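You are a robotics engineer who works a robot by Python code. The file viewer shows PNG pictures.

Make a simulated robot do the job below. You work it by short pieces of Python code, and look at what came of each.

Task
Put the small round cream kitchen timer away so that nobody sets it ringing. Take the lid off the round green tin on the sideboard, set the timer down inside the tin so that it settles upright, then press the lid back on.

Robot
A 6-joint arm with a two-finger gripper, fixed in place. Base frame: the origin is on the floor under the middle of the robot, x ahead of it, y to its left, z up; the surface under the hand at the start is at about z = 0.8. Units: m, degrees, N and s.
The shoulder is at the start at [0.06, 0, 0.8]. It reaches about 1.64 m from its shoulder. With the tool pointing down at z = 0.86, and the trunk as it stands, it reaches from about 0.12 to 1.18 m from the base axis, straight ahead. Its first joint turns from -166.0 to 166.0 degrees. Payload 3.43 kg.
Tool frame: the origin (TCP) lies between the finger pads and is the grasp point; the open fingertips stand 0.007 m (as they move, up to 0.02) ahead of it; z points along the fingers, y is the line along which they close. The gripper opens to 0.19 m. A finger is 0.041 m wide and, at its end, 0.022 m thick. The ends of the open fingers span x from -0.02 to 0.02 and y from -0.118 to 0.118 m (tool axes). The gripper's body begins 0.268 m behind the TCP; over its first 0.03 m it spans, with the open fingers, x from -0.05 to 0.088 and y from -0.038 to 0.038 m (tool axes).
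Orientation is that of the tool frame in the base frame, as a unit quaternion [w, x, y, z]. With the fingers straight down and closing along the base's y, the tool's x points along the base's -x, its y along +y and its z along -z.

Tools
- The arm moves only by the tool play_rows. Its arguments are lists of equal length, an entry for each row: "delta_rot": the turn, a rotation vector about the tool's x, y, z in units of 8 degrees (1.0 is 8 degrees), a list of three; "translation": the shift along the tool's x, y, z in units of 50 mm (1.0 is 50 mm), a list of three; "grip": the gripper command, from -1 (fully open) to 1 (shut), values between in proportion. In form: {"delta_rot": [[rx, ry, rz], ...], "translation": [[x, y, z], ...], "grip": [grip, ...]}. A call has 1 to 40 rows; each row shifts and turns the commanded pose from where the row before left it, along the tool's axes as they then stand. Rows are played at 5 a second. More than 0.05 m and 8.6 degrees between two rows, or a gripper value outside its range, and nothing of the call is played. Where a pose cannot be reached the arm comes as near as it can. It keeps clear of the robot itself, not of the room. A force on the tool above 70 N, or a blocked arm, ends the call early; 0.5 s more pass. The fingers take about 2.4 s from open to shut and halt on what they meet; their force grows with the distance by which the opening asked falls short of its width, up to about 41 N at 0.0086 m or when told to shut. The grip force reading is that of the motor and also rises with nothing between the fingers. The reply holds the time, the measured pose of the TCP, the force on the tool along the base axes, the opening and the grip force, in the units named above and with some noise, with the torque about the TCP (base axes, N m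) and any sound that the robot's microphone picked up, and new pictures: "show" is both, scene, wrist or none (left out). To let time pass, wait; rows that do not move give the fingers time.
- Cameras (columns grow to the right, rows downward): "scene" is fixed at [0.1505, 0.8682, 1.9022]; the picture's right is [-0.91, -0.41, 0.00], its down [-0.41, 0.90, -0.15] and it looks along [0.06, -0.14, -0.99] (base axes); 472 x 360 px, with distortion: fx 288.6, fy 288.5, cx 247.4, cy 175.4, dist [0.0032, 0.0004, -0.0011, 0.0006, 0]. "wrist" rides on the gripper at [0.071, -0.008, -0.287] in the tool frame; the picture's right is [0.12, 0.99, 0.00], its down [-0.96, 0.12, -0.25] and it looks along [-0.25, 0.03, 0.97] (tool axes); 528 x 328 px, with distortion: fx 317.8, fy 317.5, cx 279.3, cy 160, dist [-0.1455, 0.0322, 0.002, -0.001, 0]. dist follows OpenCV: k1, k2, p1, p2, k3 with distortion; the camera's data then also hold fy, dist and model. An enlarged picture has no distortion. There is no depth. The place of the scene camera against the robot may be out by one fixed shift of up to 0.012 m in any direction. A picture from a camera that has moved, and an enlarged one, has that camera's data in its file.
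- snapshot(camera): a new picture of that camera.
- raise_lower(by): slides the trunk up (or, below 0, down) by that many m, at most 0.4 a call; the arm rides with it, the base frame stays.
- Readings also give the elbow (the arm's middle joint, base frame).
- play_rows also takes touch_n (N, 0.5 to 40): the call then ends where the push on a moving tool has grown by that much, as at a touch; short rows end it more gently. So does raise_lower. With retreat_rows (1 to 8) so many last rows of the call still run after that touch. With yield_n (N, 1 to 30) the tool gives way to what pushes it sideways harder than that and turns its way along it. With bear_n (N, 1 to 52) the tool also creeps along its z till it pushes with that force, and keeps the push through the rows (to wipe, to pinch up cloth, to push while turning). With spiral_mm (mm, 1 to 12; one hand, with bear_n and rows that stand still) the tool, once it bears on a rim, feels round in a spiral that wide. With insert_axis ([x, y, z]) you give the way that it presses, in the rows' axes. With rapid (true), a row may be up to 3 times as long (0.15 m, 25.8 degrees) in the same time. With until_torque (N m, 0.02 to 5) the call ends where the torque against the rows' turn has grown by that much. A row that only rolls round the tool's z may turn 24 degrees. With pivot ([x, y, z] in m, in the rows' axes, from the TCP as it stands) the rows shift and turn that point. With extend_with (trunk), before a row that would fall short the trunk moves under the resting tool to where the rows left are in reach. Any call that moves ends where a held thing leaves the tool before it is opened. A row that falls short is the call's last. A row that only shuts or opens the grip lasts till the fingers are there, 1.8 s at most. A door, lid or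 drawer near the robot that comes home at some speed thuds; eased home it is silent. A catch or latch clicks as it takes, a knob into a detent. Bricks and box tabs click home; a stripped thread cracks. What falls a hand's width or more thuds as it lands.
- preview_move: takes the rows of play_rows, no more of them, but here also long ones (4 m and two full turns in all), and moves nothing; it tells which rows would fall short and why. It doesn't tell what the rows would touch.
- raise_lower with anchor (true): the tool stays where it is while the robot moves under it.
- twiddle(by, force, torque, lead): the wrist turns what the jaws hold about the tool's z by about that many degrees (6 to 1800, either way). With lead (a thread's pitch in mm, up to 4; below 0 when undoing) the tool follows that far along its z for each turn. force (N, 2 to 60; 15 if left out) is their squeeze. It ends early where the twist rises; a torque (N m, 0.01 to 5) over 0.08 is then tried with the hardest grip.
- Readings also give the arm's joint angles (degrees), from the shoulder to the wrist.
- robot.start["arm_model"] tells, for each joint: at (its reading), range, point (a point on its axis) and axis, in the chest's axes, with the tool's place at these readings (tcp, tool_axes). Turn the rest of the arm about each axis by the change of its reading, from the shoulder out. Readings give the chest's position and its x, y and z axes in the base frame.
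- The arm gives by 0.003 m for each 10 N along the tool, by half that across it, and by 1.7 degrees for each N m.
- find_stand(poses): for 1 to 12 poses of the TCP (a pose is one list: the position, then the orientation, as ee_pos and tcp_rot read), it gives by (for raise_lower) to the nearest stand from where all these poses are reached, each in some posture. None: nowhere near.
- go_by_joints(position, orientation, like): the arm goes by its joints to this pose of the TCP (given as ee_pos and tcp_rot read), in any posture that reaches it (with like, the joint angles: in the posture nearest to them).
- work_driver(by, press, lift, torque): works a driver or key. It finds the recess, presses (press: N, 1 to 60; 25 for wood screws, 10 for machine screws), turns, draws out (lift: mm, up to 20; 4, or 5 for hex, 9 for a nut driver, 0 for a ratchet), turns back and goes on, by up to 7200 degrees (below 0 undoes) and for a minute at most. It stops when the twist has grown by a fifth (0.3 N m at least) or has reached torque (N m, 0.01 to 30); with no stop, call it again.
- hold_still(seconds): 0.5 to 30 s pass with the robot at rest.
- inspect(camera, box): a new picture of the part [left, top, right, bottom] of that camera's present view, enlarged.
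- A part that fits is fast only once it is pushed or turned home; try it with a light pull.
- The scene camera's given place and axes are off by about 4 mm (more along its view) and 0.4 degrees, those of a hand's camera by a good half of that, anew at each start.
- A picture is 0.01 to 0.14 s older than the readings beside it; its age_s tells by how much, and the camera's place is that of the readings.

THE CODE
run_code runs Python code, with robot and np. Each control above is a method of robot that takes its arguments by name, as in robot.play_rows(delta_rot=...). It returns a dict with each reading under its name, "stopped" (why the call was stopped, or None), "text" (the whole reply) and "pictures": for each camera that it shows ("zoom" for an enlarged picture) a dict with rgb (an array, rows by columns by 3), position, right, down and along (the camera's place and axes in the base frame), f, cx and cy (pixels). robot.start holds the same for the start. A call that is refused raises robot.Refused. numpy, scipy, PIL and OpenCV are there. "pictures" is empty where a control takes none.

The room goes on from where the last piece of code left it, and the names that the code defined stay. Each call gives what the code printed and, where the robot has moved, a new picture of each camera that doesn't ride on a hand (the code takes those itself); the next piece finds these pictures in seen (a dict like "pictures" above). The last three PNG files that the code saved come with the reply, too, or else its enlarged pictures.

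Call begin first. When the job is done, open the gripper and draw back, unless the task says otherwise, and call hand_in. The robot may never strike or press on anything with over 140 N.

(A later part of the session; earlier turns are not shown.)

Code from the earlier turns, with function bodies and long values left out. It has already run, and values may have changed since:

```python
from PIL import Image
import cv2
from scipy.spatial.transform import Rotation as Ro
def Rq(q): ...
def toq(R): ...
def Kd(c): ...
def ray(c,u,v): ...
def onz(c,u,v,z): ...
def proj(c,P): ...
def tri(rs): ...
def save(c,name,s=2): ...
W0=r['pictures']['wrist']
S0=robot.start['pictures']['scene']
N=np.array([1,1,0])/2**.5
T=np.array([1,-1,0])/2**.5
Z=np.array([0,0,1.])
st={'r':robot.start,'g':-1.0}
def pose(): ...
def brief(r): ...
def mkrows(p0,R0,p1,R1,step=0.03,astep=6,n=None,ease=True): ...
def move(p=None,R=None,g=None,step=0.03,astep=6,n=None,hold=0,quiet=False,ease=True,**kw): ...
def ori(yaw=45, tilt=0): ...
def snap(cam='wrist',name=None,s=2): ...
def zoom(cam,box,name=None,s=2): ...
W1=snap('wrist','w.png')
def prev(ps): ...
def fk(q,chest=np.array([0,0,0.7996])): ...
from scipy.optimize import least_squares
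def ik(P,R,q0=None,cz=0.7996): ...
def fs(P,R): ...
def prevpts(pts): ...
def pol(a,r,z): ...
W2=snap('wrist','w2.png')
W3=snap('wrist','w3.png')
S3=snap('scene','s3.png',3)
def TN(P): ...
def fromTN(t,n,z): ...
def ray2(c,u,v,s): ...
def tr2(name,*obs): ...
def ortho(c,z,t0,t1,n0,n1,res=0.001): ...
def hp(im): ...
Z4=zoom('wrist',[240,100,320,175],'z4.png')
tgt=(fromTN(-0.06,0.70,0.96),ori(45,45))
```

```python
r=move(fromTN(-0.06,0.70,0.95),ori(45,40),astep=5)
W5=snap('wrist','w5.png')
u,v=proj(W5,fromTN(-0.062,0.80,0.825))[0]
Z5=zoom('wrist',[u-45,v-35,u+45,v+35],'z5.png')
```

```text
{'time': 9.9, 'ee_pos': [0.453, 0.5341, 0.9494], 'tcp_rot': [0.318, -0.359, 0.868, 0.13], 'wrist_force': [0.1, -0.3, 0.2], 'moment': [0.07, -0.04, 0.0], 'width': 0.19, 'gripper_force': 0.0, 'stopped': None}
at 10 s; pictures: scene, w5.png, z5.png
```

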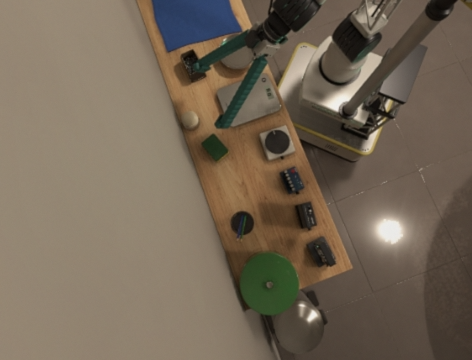

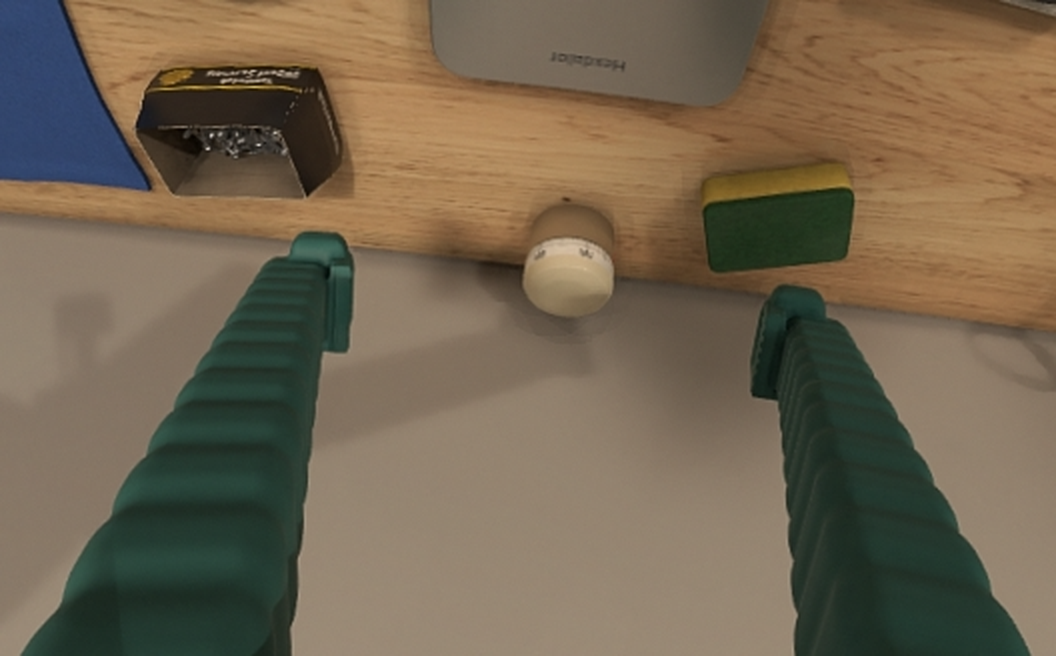

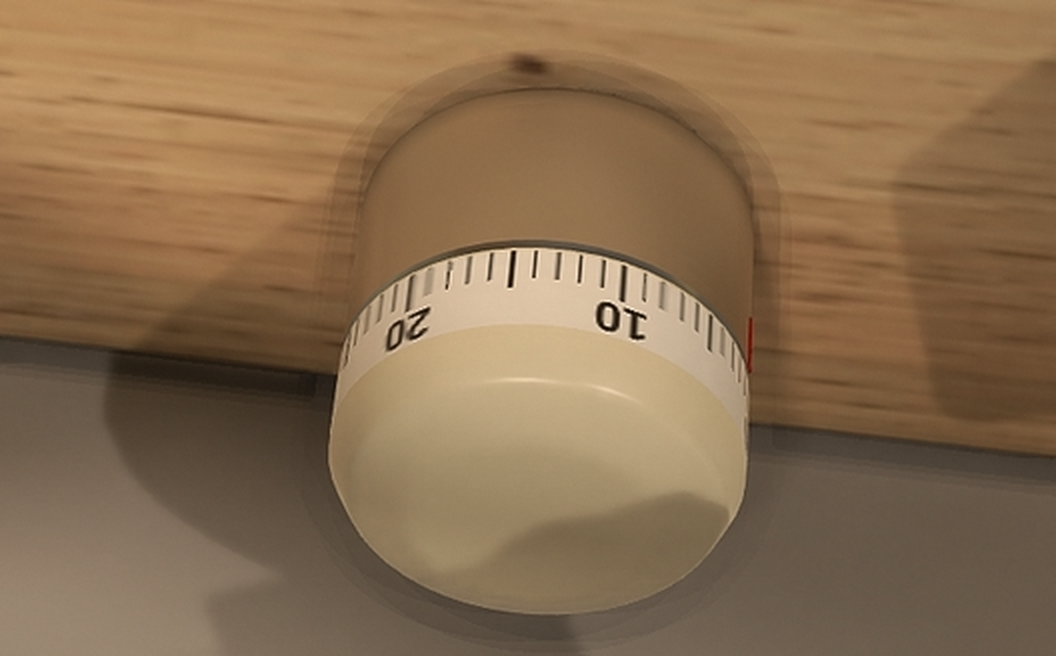

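```python
tr2('knot',(Z4,523,99,2),(Z5,528,64,2))
tr2('tick15 low',(Z4,516,204,2),(Z5,514,251,2))
tr2('10',(Z4,611,247,2),(Z5,621,320,2))
tr2('20',(Z4,425,265,2),(Z5,407,330,2))
tr2('shoulder hl',(Z4,545,287,2),(Z5,555,381,2))
def circ(c,im,t,n,z,r,s=2,col=(255,0,0)):
    a=np.linspace(0,2*np.pi,120);P=np.array([fromTN(t+r*np.cos(x),n+r*np.sin(x),z) for x in a])
    uv=(proj(c,P)+.5)*s-.5
    for p in uv: cv2.circle(im,(int(round(p[0])),int(round(p[1]))),1,col,-1)
def big(c,s=2): return cv2.resize(c['rgb'],None,fx=s,fy=s,interpolation=cv2.INTER_CUBIC)
def fitc(obs,x0,fixz=None):
    def f(x):
        out=[]
        for c,pts in obs:
            for u,v in pts:
                o,w=ray2(c,u,v,2);z=x[2] if fixz is None else fixz;P=o+w*(z-o[2])/w[2]
                out.append(np.hypot(P@T-x[0],P@N-x[1])-x[3])
        return out
    s=least_squares(f,x0);print(s.x.round(4),np.abs(s.fun).max().round(4));return s.x
x=fitc([(Z4,[(372,295),(430,226),(520,200),(612,212),(690,270),(715,315)]),(Z5,[(350,320),(410,268),(515,243),(625,258),(712,310),(748,355)])],[-.06,.8,.83,.03])
o=ortho(S3,0.797,-0.85,0.1,0.38,0.9);o=np.ascontiguousarray(o)
for t in np.arange(-0.8,0.1,0.1):
    cv2.line(o,(int(round((0.1-t)*1000)),0),(int(round((0.1-t)*1000)),519),(255,255,255),1);cv2.putText(o,'%.1f'%t,(int((0.1-t)*1000)+2,12),0,.4,(255,255,0))
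for n in np.arange(0.4,0.9,0.1):
    cv2.line(o,(0,int(round((n-.38)*1000))),(949,int(round((n-.38)*1000))),(255,255,255),1);cv2.putText(o,'%.1f'%n,(2,int((n-.38)*1000)-2),0,.4,(255,255,0))
Image.fromarray(o).save('map.png')
o2=np.ascontiguousarray(ortho(W2,0.797,-0.85,0.1,0.38,0.9))
for t in np.arange(-0.8,0.1,0.1): cv2.line(o2,(int(round((0.1-t)*1000)),0),(int(round((0.1-t)*1000)),519),(255,255,255),1)
for n in np.arange(0.4,0.9,0.1): cv2.line(o2,(0,int(round((n-.38)*1000))),(949,int(round((n-.38)*1000))),(255,255,255),1)
Image.fromarray(o2).save('map2.png')
```

```text
knot [0.5005 0.581  0.8039] tn [-0.0569  0.7647  0.8039] [0.0003 0.0003]
tick15 low [0.5014 0.5829 0.8394] tn [-0.0576  0.7667  0.8394] [0.0001 0.0001]
10 [0.4903 0.5943 0.8496] tn [-0.0735  0.767   0.8496] [0.0002 0.0002]
20 [0.5164 0.5787 0.8496] tn [-0.044   0.7744  0.8496] [0.0002 0.0002]
shoulder hl [0.4992 0.5903 0.8591] tn [-0.0644  0.7704  0.8591] [0.0007 0.0007]
[-0.0649  0.7967  0.8381  0.0312] 0.0005
at 10 s; pictures: map.png, map2.png
```

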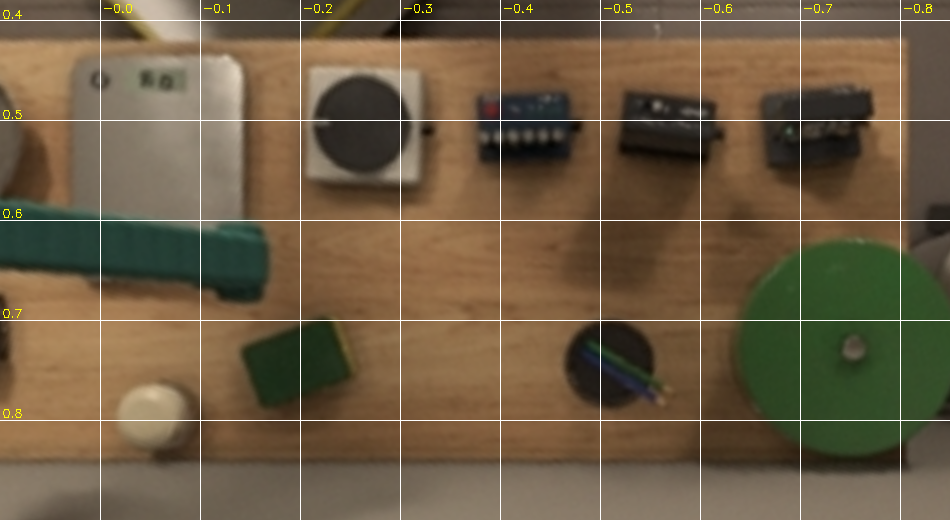

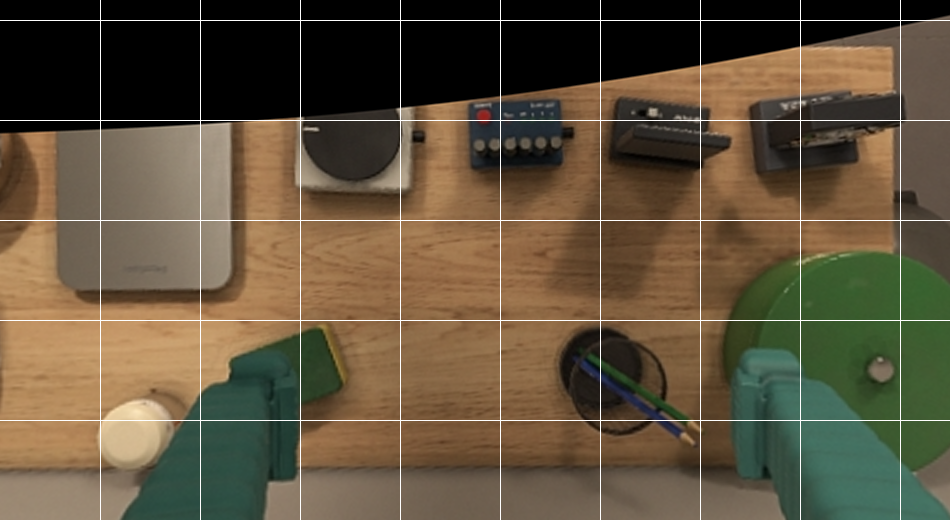

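```python
for z in [1.5,1.555,1.6]:
    print(z,[TN(onz(S0,u/3,v/3,z))[:2] for u,v in [(530,510),(540,545),(600,610),(690,655),(650,367)]])
R=ori(45,0)
way=[(fromTN(-0.1,0.68,1.05),ori(45,20)),(fromTN(-0.3,0.68,1.08),R),(pol(79,0.82,1.08),R),(pol(84,0.88,1.07),R),(pol(90,0.92,1.05),R),(fromTN(-0.70,0.70,1.02),R),(fromTN(-0.73,0.73,0.97),R),(fromTN(-0.73,0.73,0.87),R)]
for p,_ in way: print(p.round(3),TN(p),ik(p,_))
print(prevpts(way)['text'])
```

```text
1.5 [array([-0.4069,  0.7894]), array([-0.4243,  0.7903]), array([-0.4629,  0.774 ]), array([-0.4969,  0.742 ]), array([-0.3606,  0.7128])]
1.555 [array([-0.4206,  0.78  ]), array([-0.4357,  0.7807]), array([-0.469 ,  0.7666]), array([-0.4984,  0.739 ]), array([-0.3807,  0.7139])]
1.6 [array([-0.4319,  0.7722]), array([-0.445 ,  0.7729]), array([-0.474 ,  0.7606]), array([-0.4995,  0.7366]), array([-0.3971,  0.7147])]
[0.41  0.552 1.05 ] [-0.1   0.68  1.05] [-61.1  -3.3   0.  106.4  -6.4  57.9  18.5]
[0.269 0.693 1.08 ] [-0.3   0.68  1.08] [-73.2  13.4   0.   80.    0.   86.7  28.2]
[0.216 0.805 1.08 ] [-0.4161  0.7222  1.08  ] [-79.  22.   0.  67.   0.  91.  34.]
[0.152 0.875 1.07 ] [-0.5114  0.7263  1.07  ] [-84.   27.8   0.   58.4   0.   93.8  39. ]
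[0.06 0.92 1.05] [-0.6081  0.693   1.05  ] [-90.   31.8   0.   53.5   0.   94.7  45. ]
[0.   0.99 1.02] [-0.7   0.7   1.02] [-93.5  40.2   0.   41.    0.   98.8  48.5]
[0.    1.032 0.97 ] [-0.73  0.73  0.97] [-93.3  45.    0.   37.1   0.   97.9  48.3]
[0.    1.032 0.87 ] [-0.73  0.73  0.87] [-93.3  43.3   0.   51.7   0.   85.   48.3]
every row is in reach
at 10 s; pictures: scene
```

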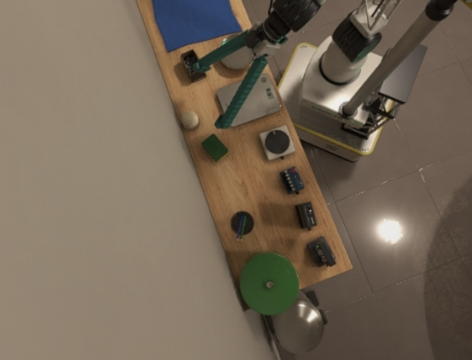

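```python
def path(pts,step=0.03,astep=5,quiet=False,**kw):
    p0,R0=pose();P=[p0];Rs=[R0]
    for p,R in pts: P.append(np.array(p,float));Rs.append(R)
    L=[max(np.linalg.norm(P[i+1]-P[i])/step,np.degrees((Rs[i].inv()*Rs[i+1]).magnitude())/astep,1e-6) for i in range(len(pts))]
    cum=np.concatenate([[0],np.cumsum(L)]);n=max(3,int(np.ceil(cum[-1])))
    w=np.array([.33,.67]+[1]*(n-2)+[.67,.33]);s=np.concatenate([[0],np.cumsum(w)/w.sum()])*cum[-1]
    def at(x):
        i=min(np.searchsorted(cum,x,side='right')-1,len(L)-1);a=(x-cum[i])/L[i]
        return P[i]+(P[i+1]-P[i])*a,Rs[i]*Ro.from_rotvec((Rs[i].inv()*Rs[i+1]).as_rotvec()*a)
    dr=[];tr=[]
    for a,b in zip(s[:-1],s[1:]):
        pa,Ra=at(a);pb,Rb=at(b)
        tr.append((Ra.inv().apply(pb-pa)/.05).tolist());dr.append((np.degrees((Ra.inv()*Rb).as_rotvec())/8).tolist())
    assert len(dr)<=40,len(dr)
    r=robot.play_rows(delta_rot=dr,translation=tr,grip=[st['g']]*len(dr),**kw);st['r']=r
    if not quiet: brief(r)
    if 'short' in r['text'] or 'sound' in r['text']: print(r['text'])
    return r
r=path(way[:4])
W6=snap('wrist','w6.png')
r=path(way[4:6])
W7=snap('wrist','w7.png')
```

```text
{'time': 14.6, 'ee_pos': [0.1527, 0.8772, 1.0687], 'tcp_rot': [0.001, -0.382, 0.924, -0.002], 'wrist_force': [-1.2, 0.5, -0.3], 'moment': [-0.02, -0.01, -0.01], 'width': 0.19, 'gripper_force': 0.1, 'stopped': None}
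{'time': 16.9, 'ee_pos': [-0.0005, 0.9891, 1.0197], 'tcp_rot': [0.001, -0.382, 0.924, -0.002], 'wrist_force': [0.0, -0.4, -0.6], 'moment': [0.02, 0.01, 0.0], 'width': 0.19, 'gripper_force': 0.1, 'stopped': None}
at 17 s; pictures: scene, w6.png, w7.png
```

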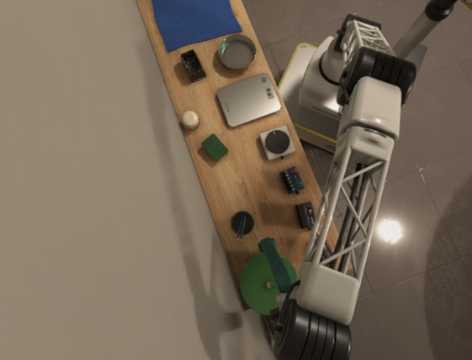

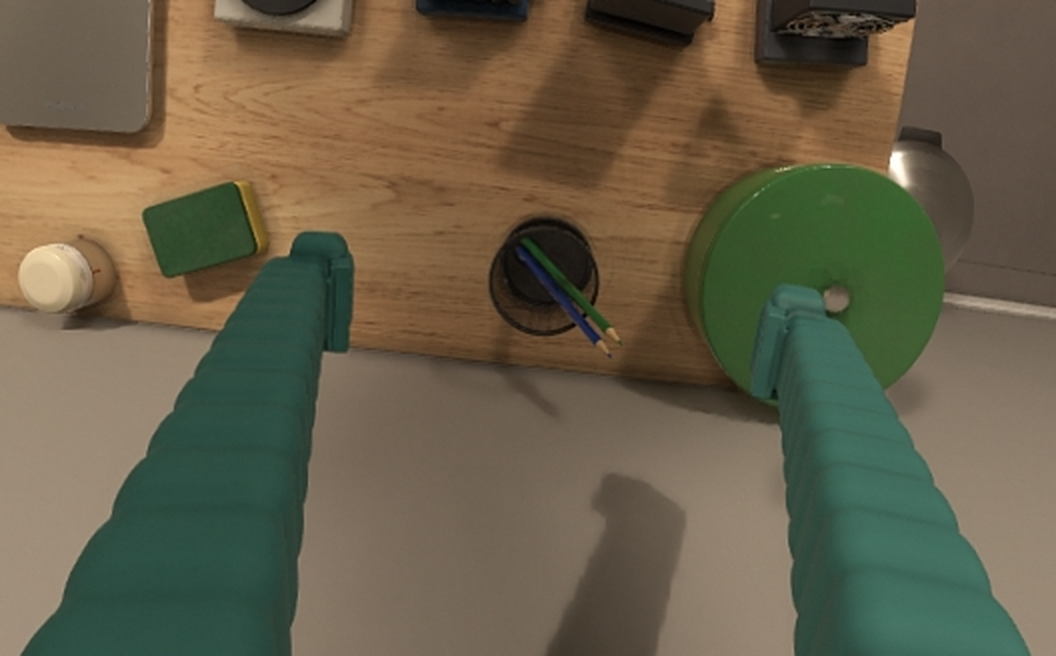

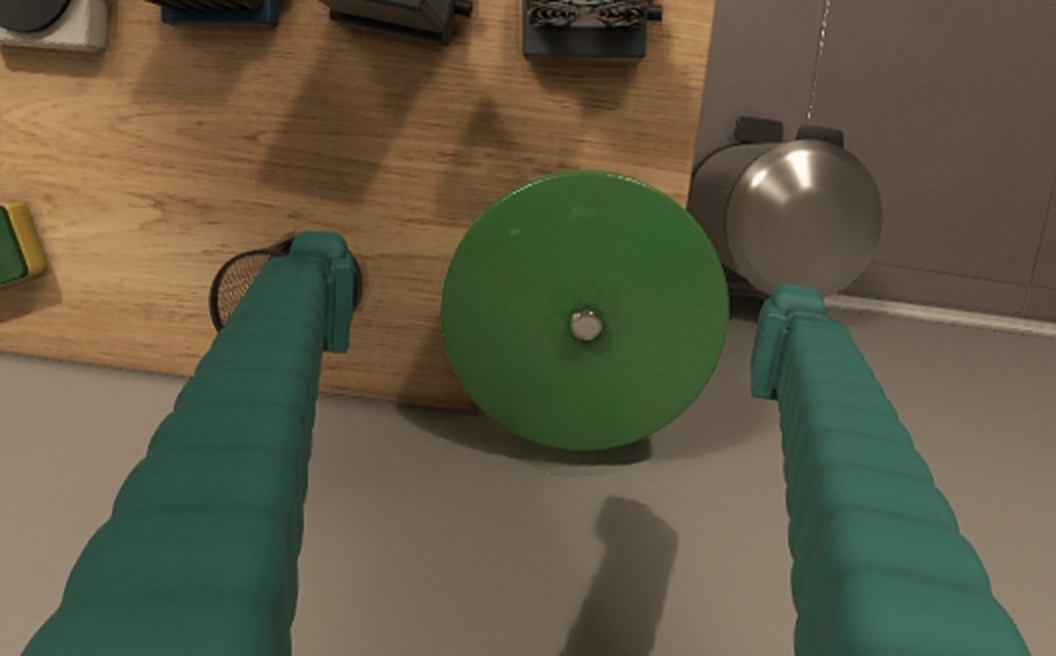

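```python
Z7=zoom('wrist',[253,137,333,187],'z7.png')
Z7b=zoom('wrist',[200,75,385,235])
def oriN(a,base=None):  # lean the wrist towards +t by a degrees
    base=ori(45,0) if base is None else base
    ax=np.cross(Z,T)
    return Ro.from_rotvec(ax*np.radians(a))*base
Rs=oriN(40);print(Rs.as_matrix()[:,2])
tg=[(fromTN(-0.66,0.71,1.06),oriN(15)),(fromTN(-0.62,0.71,1.07),oriN(40))]
for p,R in tg: print(ik(p,R), TN(p+R.apply([0,-0.118,0.007])),TN(p+R.apply([0,0.118,0.007])))
print(prevpts(tg)['text'])
tg2=[(fromTN(-0.72,0.70,0.98),ori(45,12)),(fromTN(-0.73,0.70,0.96),ori(45,22))]
for p,R in tg2: print(ik(p,R))
print(prevpts(tg2)['text'])
tg2=[(fromTN(-0.74,0.70,0.98),ori(45,12)),(fromTN(-0.78,0.70,0.96),ori(45,22)),(fromTN(-0.80,0.70,0.95),ori(45,30))]
for p,R in tg2: print(ik(p,R))
print(prevpts(tg2)['text'])
```

```text
[-0.45451948  0.45451948 -0.76604444]
[-86.7  29.    0.   59.1  11.3  82.   41.1] [-0.5478  0.71    1.0227] [-0.7758  0.71    1.0838]
[-75.7  18.2   0.   84.8  39.4  60.5  15.7] [-0.5341  0.71    0.9888] [-0.7149  0.71    1.1405]
would fall short: row 2 (row 2: the arm would meet the robot's body; short by 0.034 m and 21.0 degrees; another posture of the arm reaches the last pose; with extend_with the robot looks for a place from which the rows are in reach)
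[-98.1  34.4   0.   57.6  -9.7  80.8  54.1]
[-102.    31.3    0.    67.9  -19.6   69.5   62. ]
would fall short: row 2 (row 2: the arm would meet the robot's body; short by 0.009 m and 4.0 degrees; no clear posture reaches the last pose from here; it does with the tool turned by [-11.0, 11.0, 0.0] degrees about the base axes; with extend_with the robot looks for a place from which the rows are in reach)
[-98.9  36.2   0.   54.3  -9.7  82.5  54.5]
[-103.6   35.5    0.    60.3  -19.5   73.3   62.4]
[-106.9   34.8    0.    65.5  -28.5   67.3   70.2]
every row is in reach
at 17 s; pictures: scene, z7.png
```

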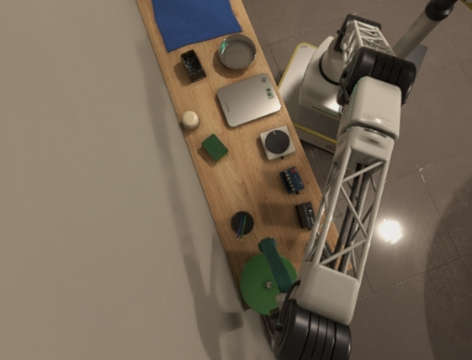

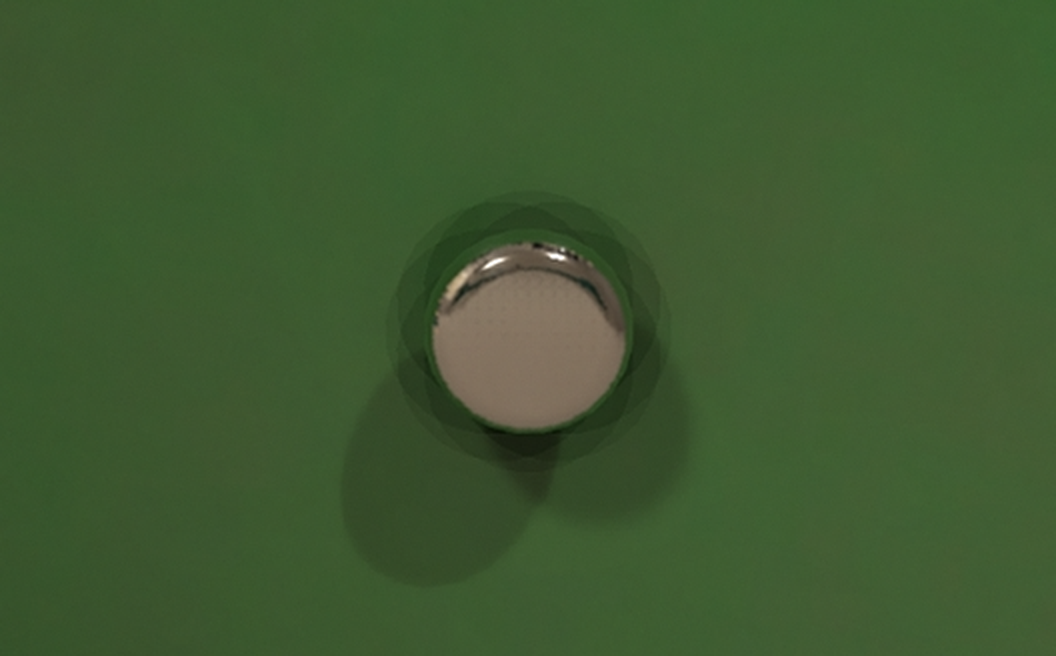

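```python
r=path(tg2)
W8=snap('wrist','w8.png')
u,v=proj(W8,fromTN(-0.728,0.731,0.875))[0]
Z8=zoom('wrist',[u-44,v-27,u+44,v+27],'z8.png')
Z8b=zoom('wrist',[u-130,v-115,u+130,v+85],'z8b.png')
```

```text
{'time': 19.1, 'ee_pos': [-0.0709, 1.0601, 0.9526], 'tcp_rot': [0.233, -0.371, 0.893, 0.1], 'wrist_force': [0.3, -0.2, -0.7], 'moment': [-0.02, 0.02, 0.02], 'width': 0.19, 'gripper_force': 0.2, 'stopped': None}
at 19 s; pictures: scene, w8.png, z8.png, z8b.png
```

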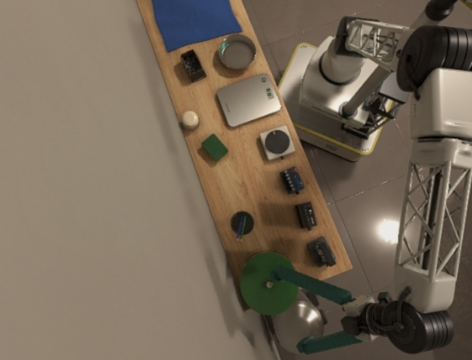

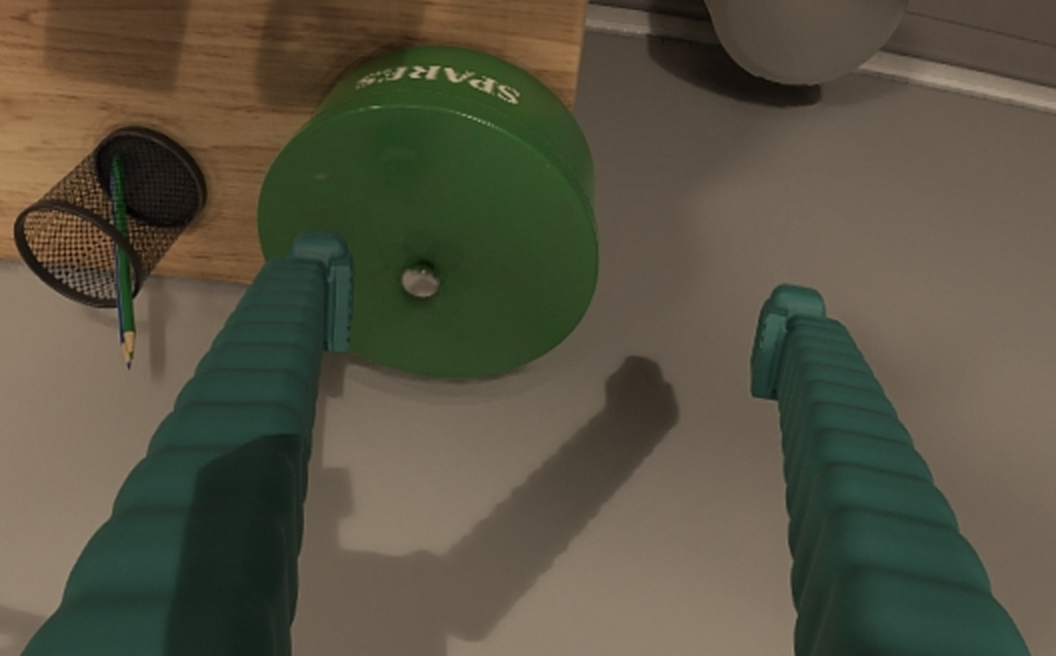

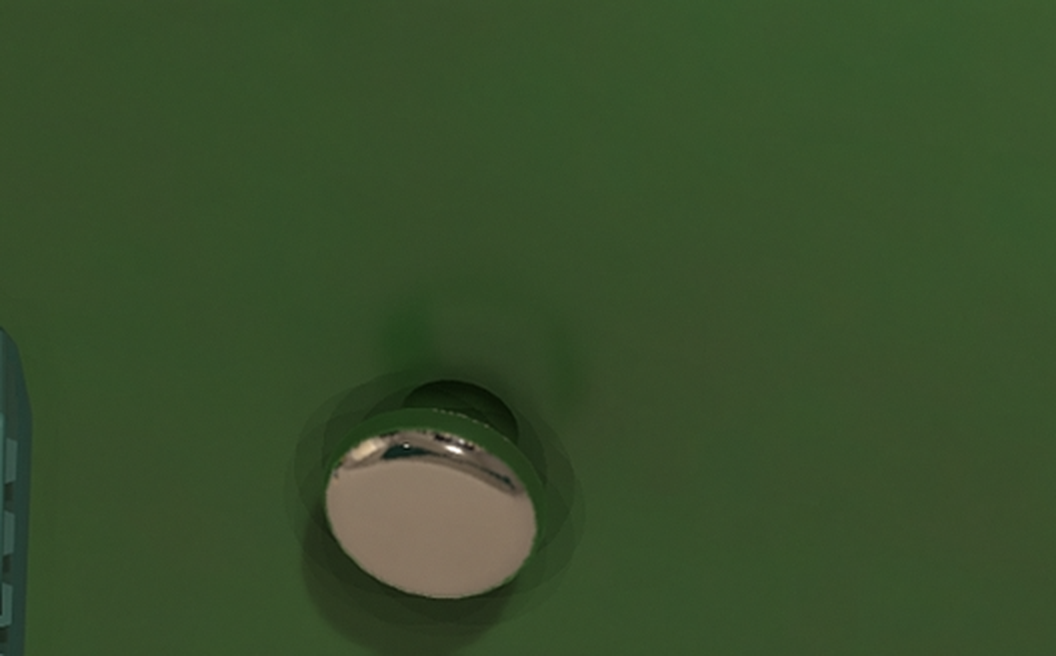

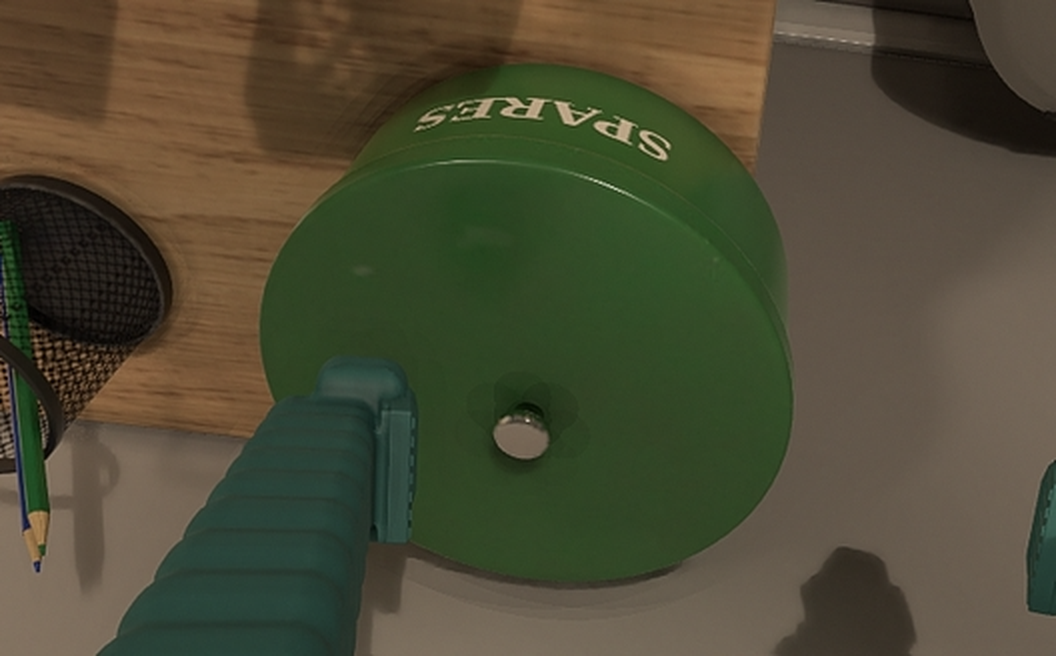

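```python
tr2('knob',(Z7,530,340,2),(Z8,432,514,2))
tr2('knob',(Z7,530,340,2),(Z8,432,514,2),(W6,836,298,2),(W2,891,317,2))
x=fitc([(W7,[(442,310),(585,171),(729,310),(585,450),(480,215),(690,410)]),(Z8b,[(261,330),(330,190),(490,160),(640,198),(792,400),(740,520),(570,580),(450,562)])],[-.73,.73,.87,.1])
x=fitc([(Z7,[(433,340),(530,432),(628,340),(530,246)]),(Z8,[(325,500),(440,598),(538,525),(415,428)])],[-.73,.73,.89,.01])
for z in [0.865,0.87,0.875,0.88]:
    print(z,TN(onz(Z8,459/2,428/2,z)))
im=big(Z8b)
circ(Z8b,im,-0.728,0.731,0.80,0.098);Image.fromarray(im).save('a.png')
```

```text
knob [0.0058 1.028  0.9028] tn [-0.7228  0.731   0.9028] [0.0002 0.0002]
knob [0.0067 1.0277 0.9   ] tn [-0.722   0.7314  0.9   ] [0.0009 0.0017 0.0014 0.0016]
[-0.7224  0.7292  0.8885  0.0984] 0.0021
[-0.7229  0.7308  0.9032  0.01  ] 0.0006
0.865 [-0.717   0.7523  0.865 ]
0.87 [-0.7182  0.7481  0.87  ]
0.875 [-0.7194  0.7438  0.875 ]
0.88 [-0.7206  0.7396  0.88  ]
at 19 s; pictures: a.png
```

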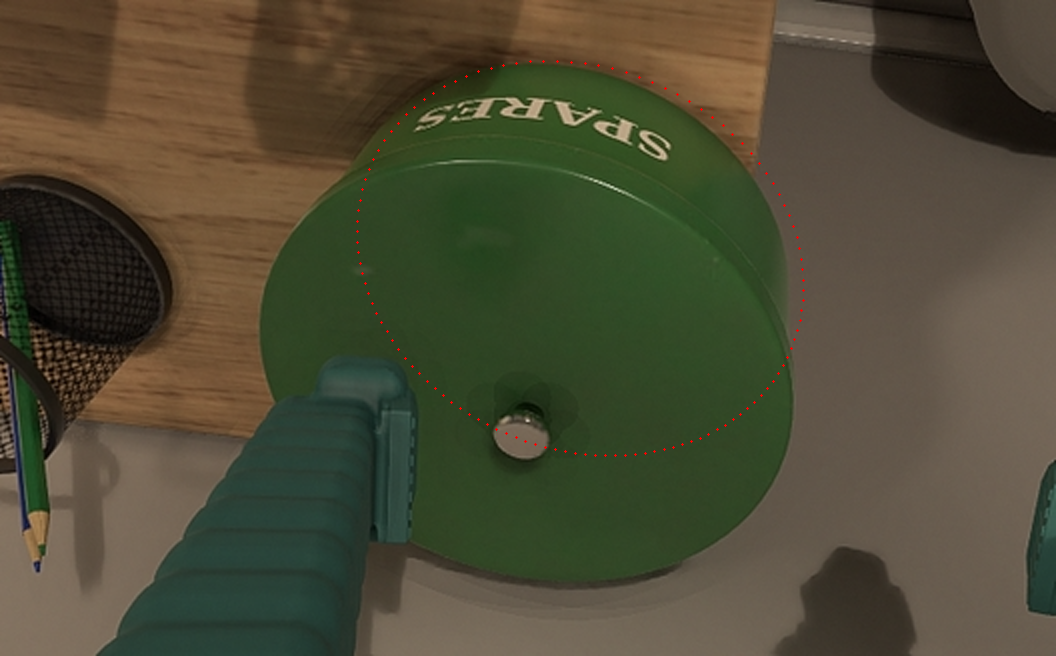

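```python
KT,KN=-0.7227,0.7307
R=ori(45,0)
r=path([(fromTN(-0.76,0.71,0.97),ori(45,15)),(fromTN(KT,KN,0.965),R)])
def gw(w): return 1-2*w/0.19
def grip(g,n=1,quiet=False):
    st['g']=g
    r=robot.play_rows(delta_rot=[[0,0,0]]*n,translation=[[0,0,0]]*n,grip=[g]*n);st['r']=r
    if not quiet: brief(r)
    if 'sound' in r['text']: print(r['text'])
    return r
r=grip(gw(0.045),3)
r=move(fromTN(KT,KN,0.945),R,step=0.01)
print(TN(pose()[0]))
W9=snap('wrist','w9.png')
Z9=zoom('wrist',[225,115,335,200],'z9.png')
```

```text
{'time': 21.3, 'ee_pos': [0.0067, 1.0278, 0.9653], 'tcp_rot': [0.0, -0.384, 0.924, 0.0], 'wrist_force': [-0.8, -0.5, 0.6], 'moment': [0.03, 0.0, 0.01], 'width': 0.19, 'gripper_force': 0.2, 'stopped': None}
{'time': 23.9, 'ee_pos': [0.006, 1.0275, 0.9653], 'tcp_rot': [0.0, -0.384, 0.924, -0.001], 'wrist_force': [-0.4, -0.1, -0.7], 'moment': [0.0, -0.03, 0.01], 'width': 0.0449, 'gripper_force': 0.1, 'stopped': None}
{'time': 25.4, 'ee_pos': [0.0055, 1.0278, 0.9442], 'tcp_rot': [-0.002, -0.379, 0.925, 0.002], 'wrist_force': [0.5, 0.5, -0.1], 'moment': [0.0, -0.01, 0.01], 'width': 0.0449, 'gripper_force': 0.1, 'stopped': None}
[-0.7229  0.7307  0.9442]
at 25 s; pictures: scene, w9.png, z9.png
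```

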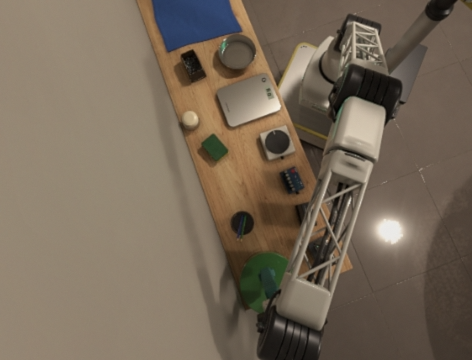

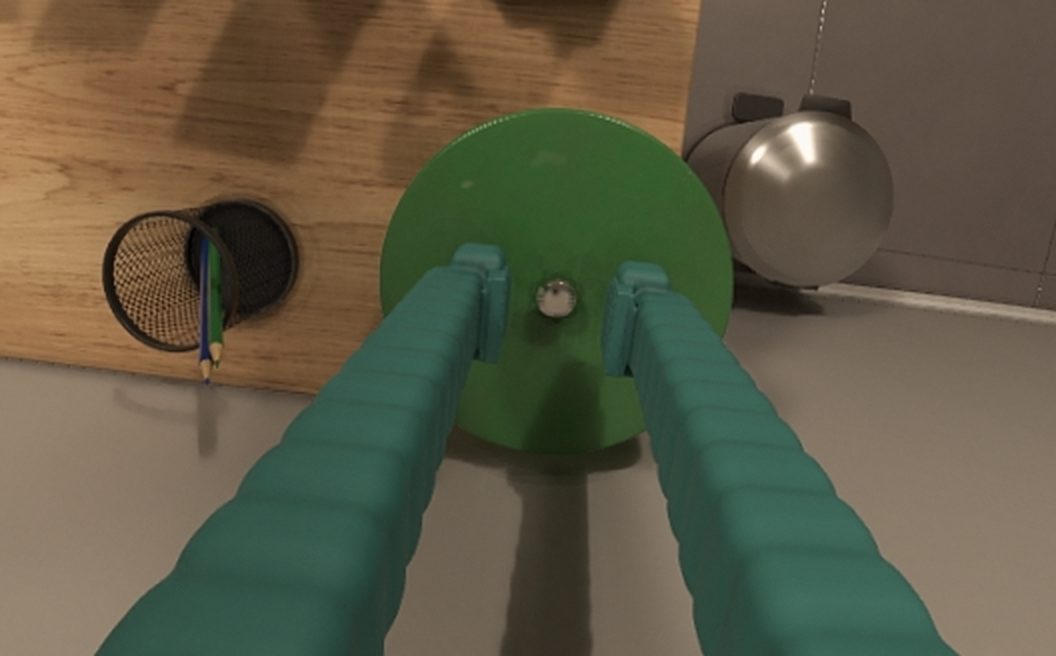

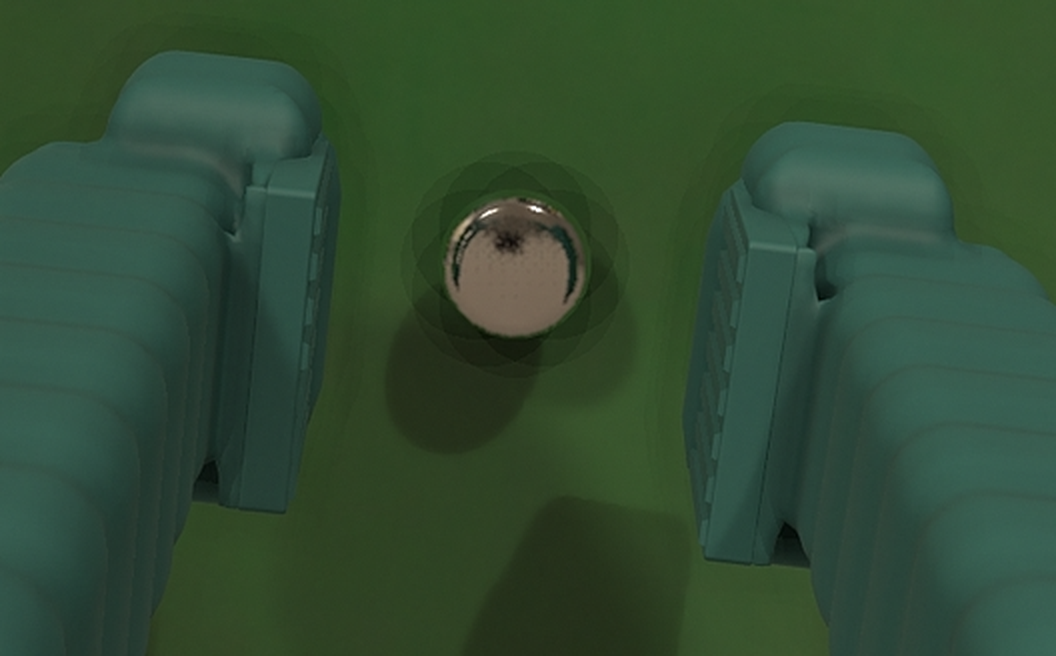

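```python
def tooloverlay(c,w,name,extra=[]):
    p,R=pose();im=big(c)
    for sy in(-1,1):
        for z,col in [(0.02,(255,0,0)),(0.0,(255,255,0)),(-0.02,(0,255,255))]:
            for x in np.linspace(-.02,.02,9):
                uv=(proj(c,p+R.apply([x,sy*w/2,z]))[0]+.5)*2-.5
                cv2.circle(im,(int(uv[0]),int(uv[1])),2,col,-1)
    for e in extra: circ(c,im,*e)
    Image.fromarray(im).save(name)
tooloverlay(Z9,0.045,'a.png',[(KT,KN,0.903,0.01)])
r=move(fromTN(KT,KN,0.918),ori(45,0),step=0.01)
r=move(fromTN(KT,KN,0.900),ori(45,0),step=0.001,ease=False,touch_n=2.5)
print(r['text']);print(TN(pose()[0]))
Z10=zoom('wrist',[225,115,335,200],'z10.png')
```

```text
{'time': 27.0, 'ee_pos': [0.0055, 1.0269, 0.9183], 'tcp_rot': [0.002, -0.383, 0.924, 0.001], 'wrist_force': [-0.8, -0.4, -0.6], 'moment': [0.03, 0.0, -0.01], 'width': 0.0449, 'gripper_force': 0.2, 'stopped': None}
{'time': 29.6, 'ee_pos': [0.0055, 1.029, 0.9095], 'tcp_rot': [0.002, -0.383, 0.924, 0.001], 'wrist_force': [0.1, -0.4, -0.1], 'moment': [0.01, 0.03, 0.02], 'width': 0.0449, 'gripper_force': 0.1, 'stopped': "stopped in row 11: the force on the tool changed by as much as was asked; the commanded pose now lies on the row's line, as far along as the tool got"}
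time: 29.6
ee_pos: [0.0055, 1.029, 0.9095]
tcp_rot: [0.002, -0.383, 0.924, 0.001]
wrist_force: [0.1, -0.4, -0.1]
moment: [0.01, 0.03, 0.02]
width: 0.0449
gripper_force: 0.1
joint angles: [-93.1, 42.6, 0.0, 48.6, -0.2, 88.6, 48.0]
elbow: [0.033, 0.5138, 1.2872]
joints allow a turn about the tool's z of: [120.0, -220.0]
trunk travel left (down, up): [-0.175, 0.065]
chest position: [-0.0006, -0.0003, 0.7996]
chest axes: [[1.0, 0.0, 0.0], [0.0, 1.0, -0.0005], [0.0, 0.0005, 1.0]]
stopped in row 11: the force on the tool changed by as much as was asked; the commanded pose now lies on the row's line, as far along as the tool got
[-0.7237  0.7315  0.9095]
at 30 s; pictures: scene, a.png, z10.png
```

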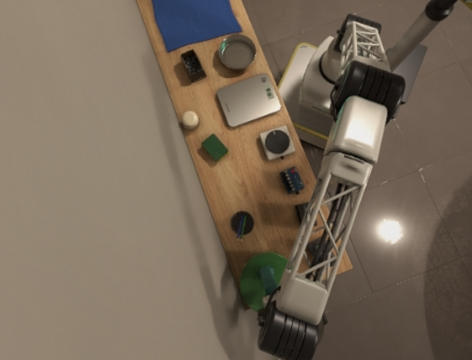

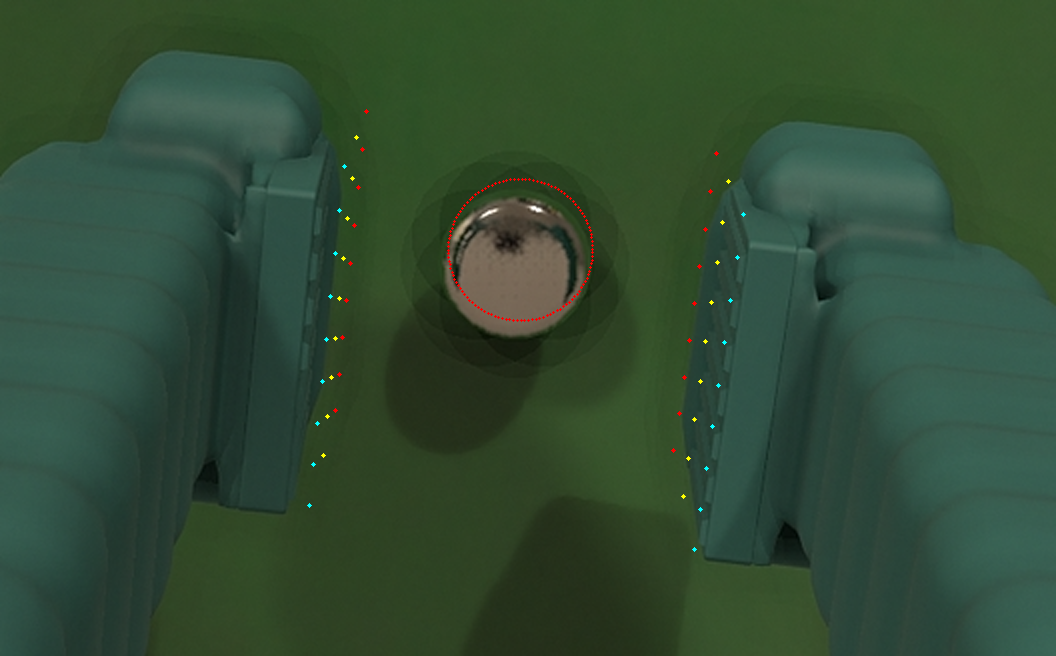

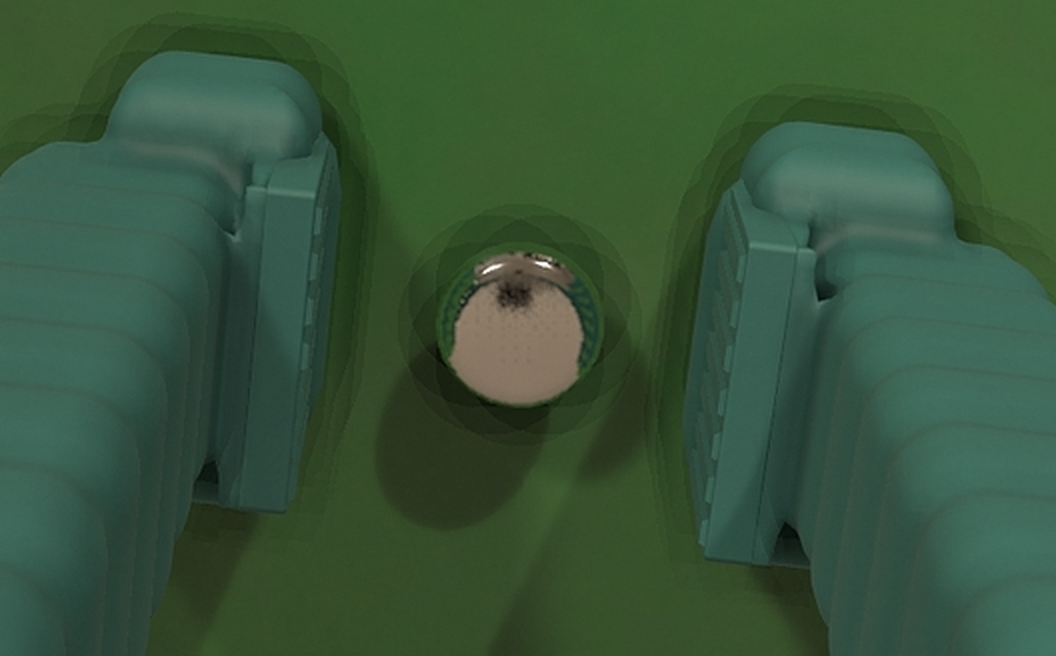

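```python
def rel(d,n=1,hold=0,quiet=False,**kw):
    # shift by d (base axes) in n equal rows, from the commanded pose
    _,R0=pose();v=(R0.inv().apply(np.array(d,float))/n/0.05).tolist()
    tr=[v]*n+[[0,0,0]]*hold
    r=robot.play_rows(delta_rot=[[0,0,0]]*len(tr),translation=tr,grip=[st['g']]*len(tr),**kw);st['r']=r
    if not quiet: print('tn',TN(pose()[0]),'F',r['wrist_force'],'M',r['moment'],'w',r['width'],r['gripper_force'],r['stopped'] or '')
    if 'sound' in r['text'] or 'heard' in r['text']: print(r['text'])
    return r
def still(s=1.0,quiet=False):
    r=robot.hold_still(seconds=s);st['r']=r
    if not quiet: print('tn',TN(pose()[0]),'F',r['wrist_force'],'M',r['moment'],'w',r['width'],r['gripper_force'],r['tcp_rot'])
    if 'sound' in r['text'] or 'heard' in r['text']: print(r['text'])
    return r
rel(0.001*Z+0.0005*N);still()
grip(gw(0.028),2);grip(gw(0.018),2);still()
grip(1.0,2);still()
Z11=zoom('wrist',[225,115,335,200],'z11.png')
W11=snap('wrist','w11.png')
```

```text
tn [-0.7237  0.7315  0.9095] F [-0.1, -0.1, 0.9] M [-0.01, 0.03, 0.06] w 0.0449 0.1 
tn [-0.7222  0.7315  0.91  ] F [-0.9, 0.0, 0.5] M [0.02, -0.05, 0.02] w 0.0449 0.0 [0.002, -0.383, 0.924, 0.001]
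{'time': 31.8, 'ee_pos': [0.0064, 1.028, 0.9102], 'tcp_rot': [0.003, -0.383, 0.924, 0.001], 'wrist_force': [0.3, -0.1, -0.6], 'moment': [0.02, 0.05, 0.0], 'width': 0.0286, 'gripper_force': 0.1, 'stopped': None}
{'time': 33.6, 'ee_pos': [0.0059, 1.0271, 0.912], 'tcp_rot': [0.003, -0.383, 0.924, 0.001], 'wrist_force': [-0.6, 0.2, -0.2], 'moment': [0.04, 0.04, -0.01], 'width': 0.0209, 'gripper_force': 6.3, 'stopped': None}
tn [-0.7225  0.7307  0.9118] F [-1.0, 0.4, -0.2] M [-0.01, 0.02, -0.03] w 0.0209 6.9 [0.002, -0.383, 0.924, 0.0]
{'time': 35.5, 'ee_pos': [0.0066, 1.028, 0.9111], 'tcp_rot': [0.002, -0.383, 0.924, 0.0], 'wrist_force': [-0.9, 0.2, 0.2], 'moment': [-0.02, 0.04, 0.0], 'width': 0.0209, 'gripper_force': 37.6, 'stopped': None}
tn [-0.7222  0.7316  0.9112] F [-0.3, -0.1, 0.2] M [0.0, 0.02, 0.0] w 0.0209 37.4 [0.002, -0.383, 0.924, 0.0]
at 37 s; pictures: scene, z11.png, w11.png
```

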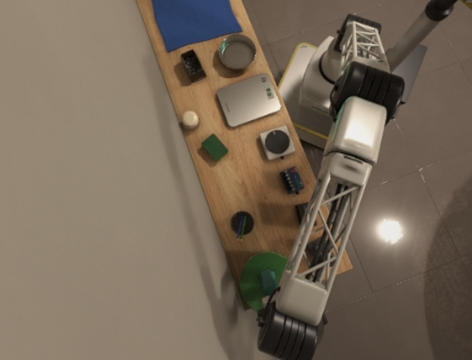

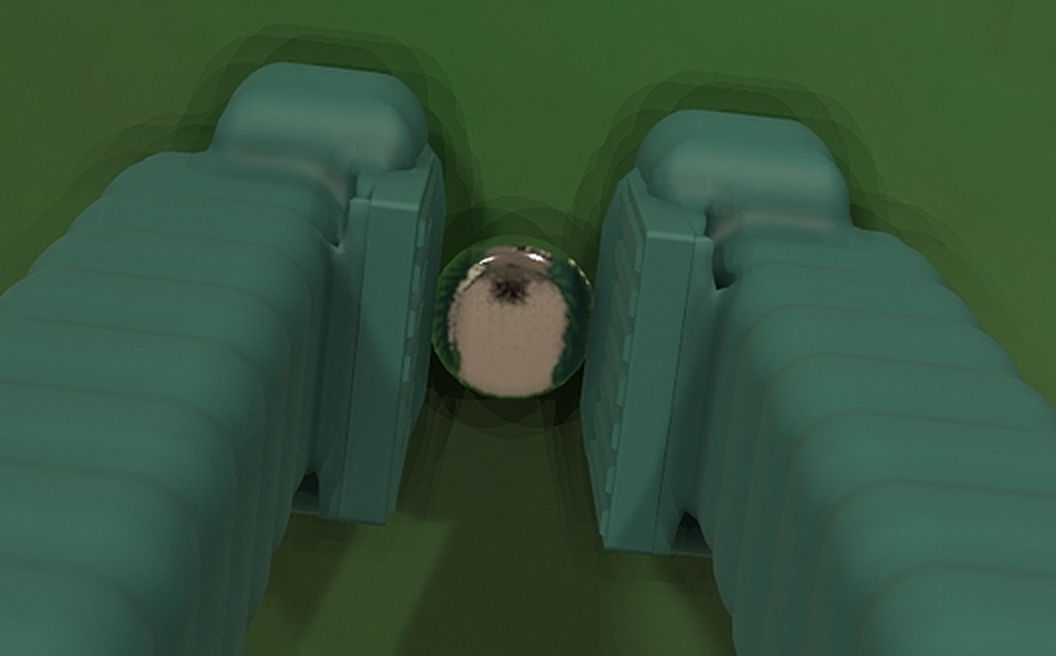

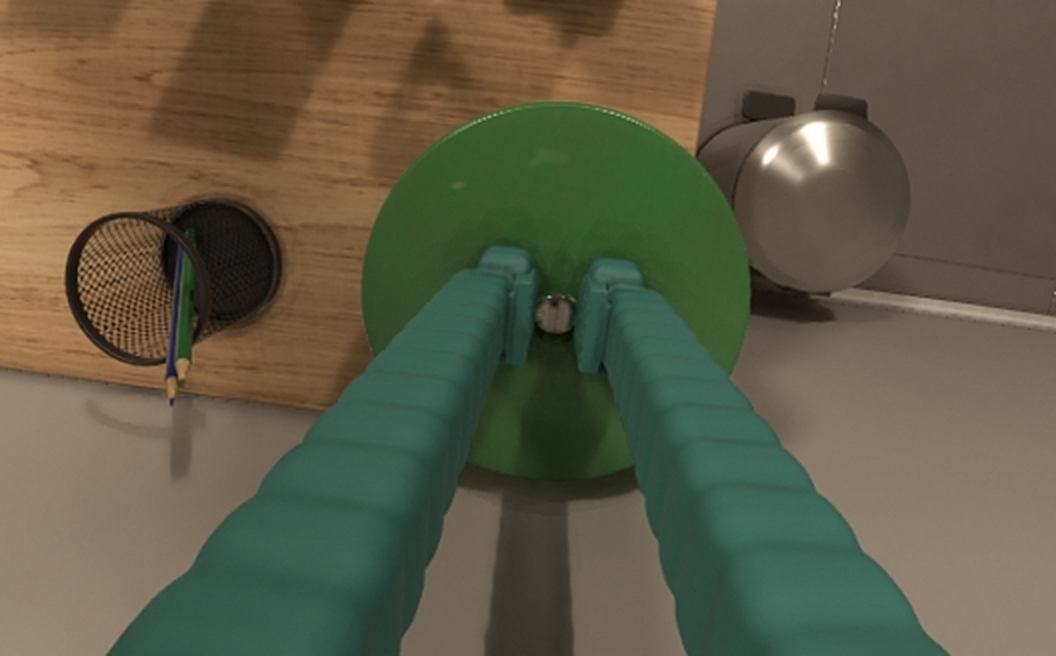

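```python
def avgpose(k=5):
    ps=[];qs=[];F=[];M=[]
    for i in range(k):
        r=still(0.5,True);ps.append(r['ee_pos']);qs.append(r['tcp_rot']);F.append(r['wrist_force']);M.append(r['moment'])
    p=np.mean(ps,0);q=np.mean(qs,0);print('avg tn',TN(p),'q',q.round(4),'F',np.mean(F,0).round(2),'M',np.mean(M,0).round(3))
    return p,Rq(q)
Pseat,Rseat=avgpose(6)
Sseat=zoom('scene',[230,240,320,330])
for i in range(6):
    rel(0.001*Z,1,quiet=True);still(0.6)
Sx=zoom('scene',[230,240,320,330],'sx.png')
W12=snap('wrist','w12.png')
```

```text
avg tn [-0.7222  0.7316  0.9112] q [ 0.002 -0.383  0.924  0.   ] F [-0.02  0.02 -0.05] M [ 0.002  0.01  -0.015]
tn [-0.7225  0.7304  0.9125] F [0.3, 0.4, -0.4] M [0.04, 0.01, 0.03] w 0.0209 37.7 [0.002, -0.383, 0.924, 0.0]
tn [-0.7234  0.7304  0.9136] F [-1.2, -0.1, -0.9] M [0.01, -0.01, 0.01] w 0.0209 37.9 [0.002, -0.383, 0.924, 0.0]
tn [-0.7231  0.7326  0.9145] F [-0.2, 1.3, -1.6] M [-0.04, 0.0, 0.01] w 0.0209 37.2 [0.002, -0.383, 0.924, 0.0]
tn [-0.7212  0.7311  0.9156] F [-0.3, 0.0, -0.6] M [-0.01, 0.01, -0.03] w 0.0209 37.4 [0.002, -0.383, 0.924, 0.0]
tn [-0.7236  0.7309  0.9157] F [0.5, 0.7, -1.3] M [-0.01, -0.01, -0.01] w 0.0209 37.5 [0.002, -0.383, 0.924, 0.0]
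tn [-0.722   0.731   0.9158] F [0.5, 0.1, -1.4] M [0.01, 0.0, 0.0] w 0.0209 37.7 [0.002, -0.383, 0.924, 0.0]
at 46 s; pictures: scene, sx.png, w12.png
```

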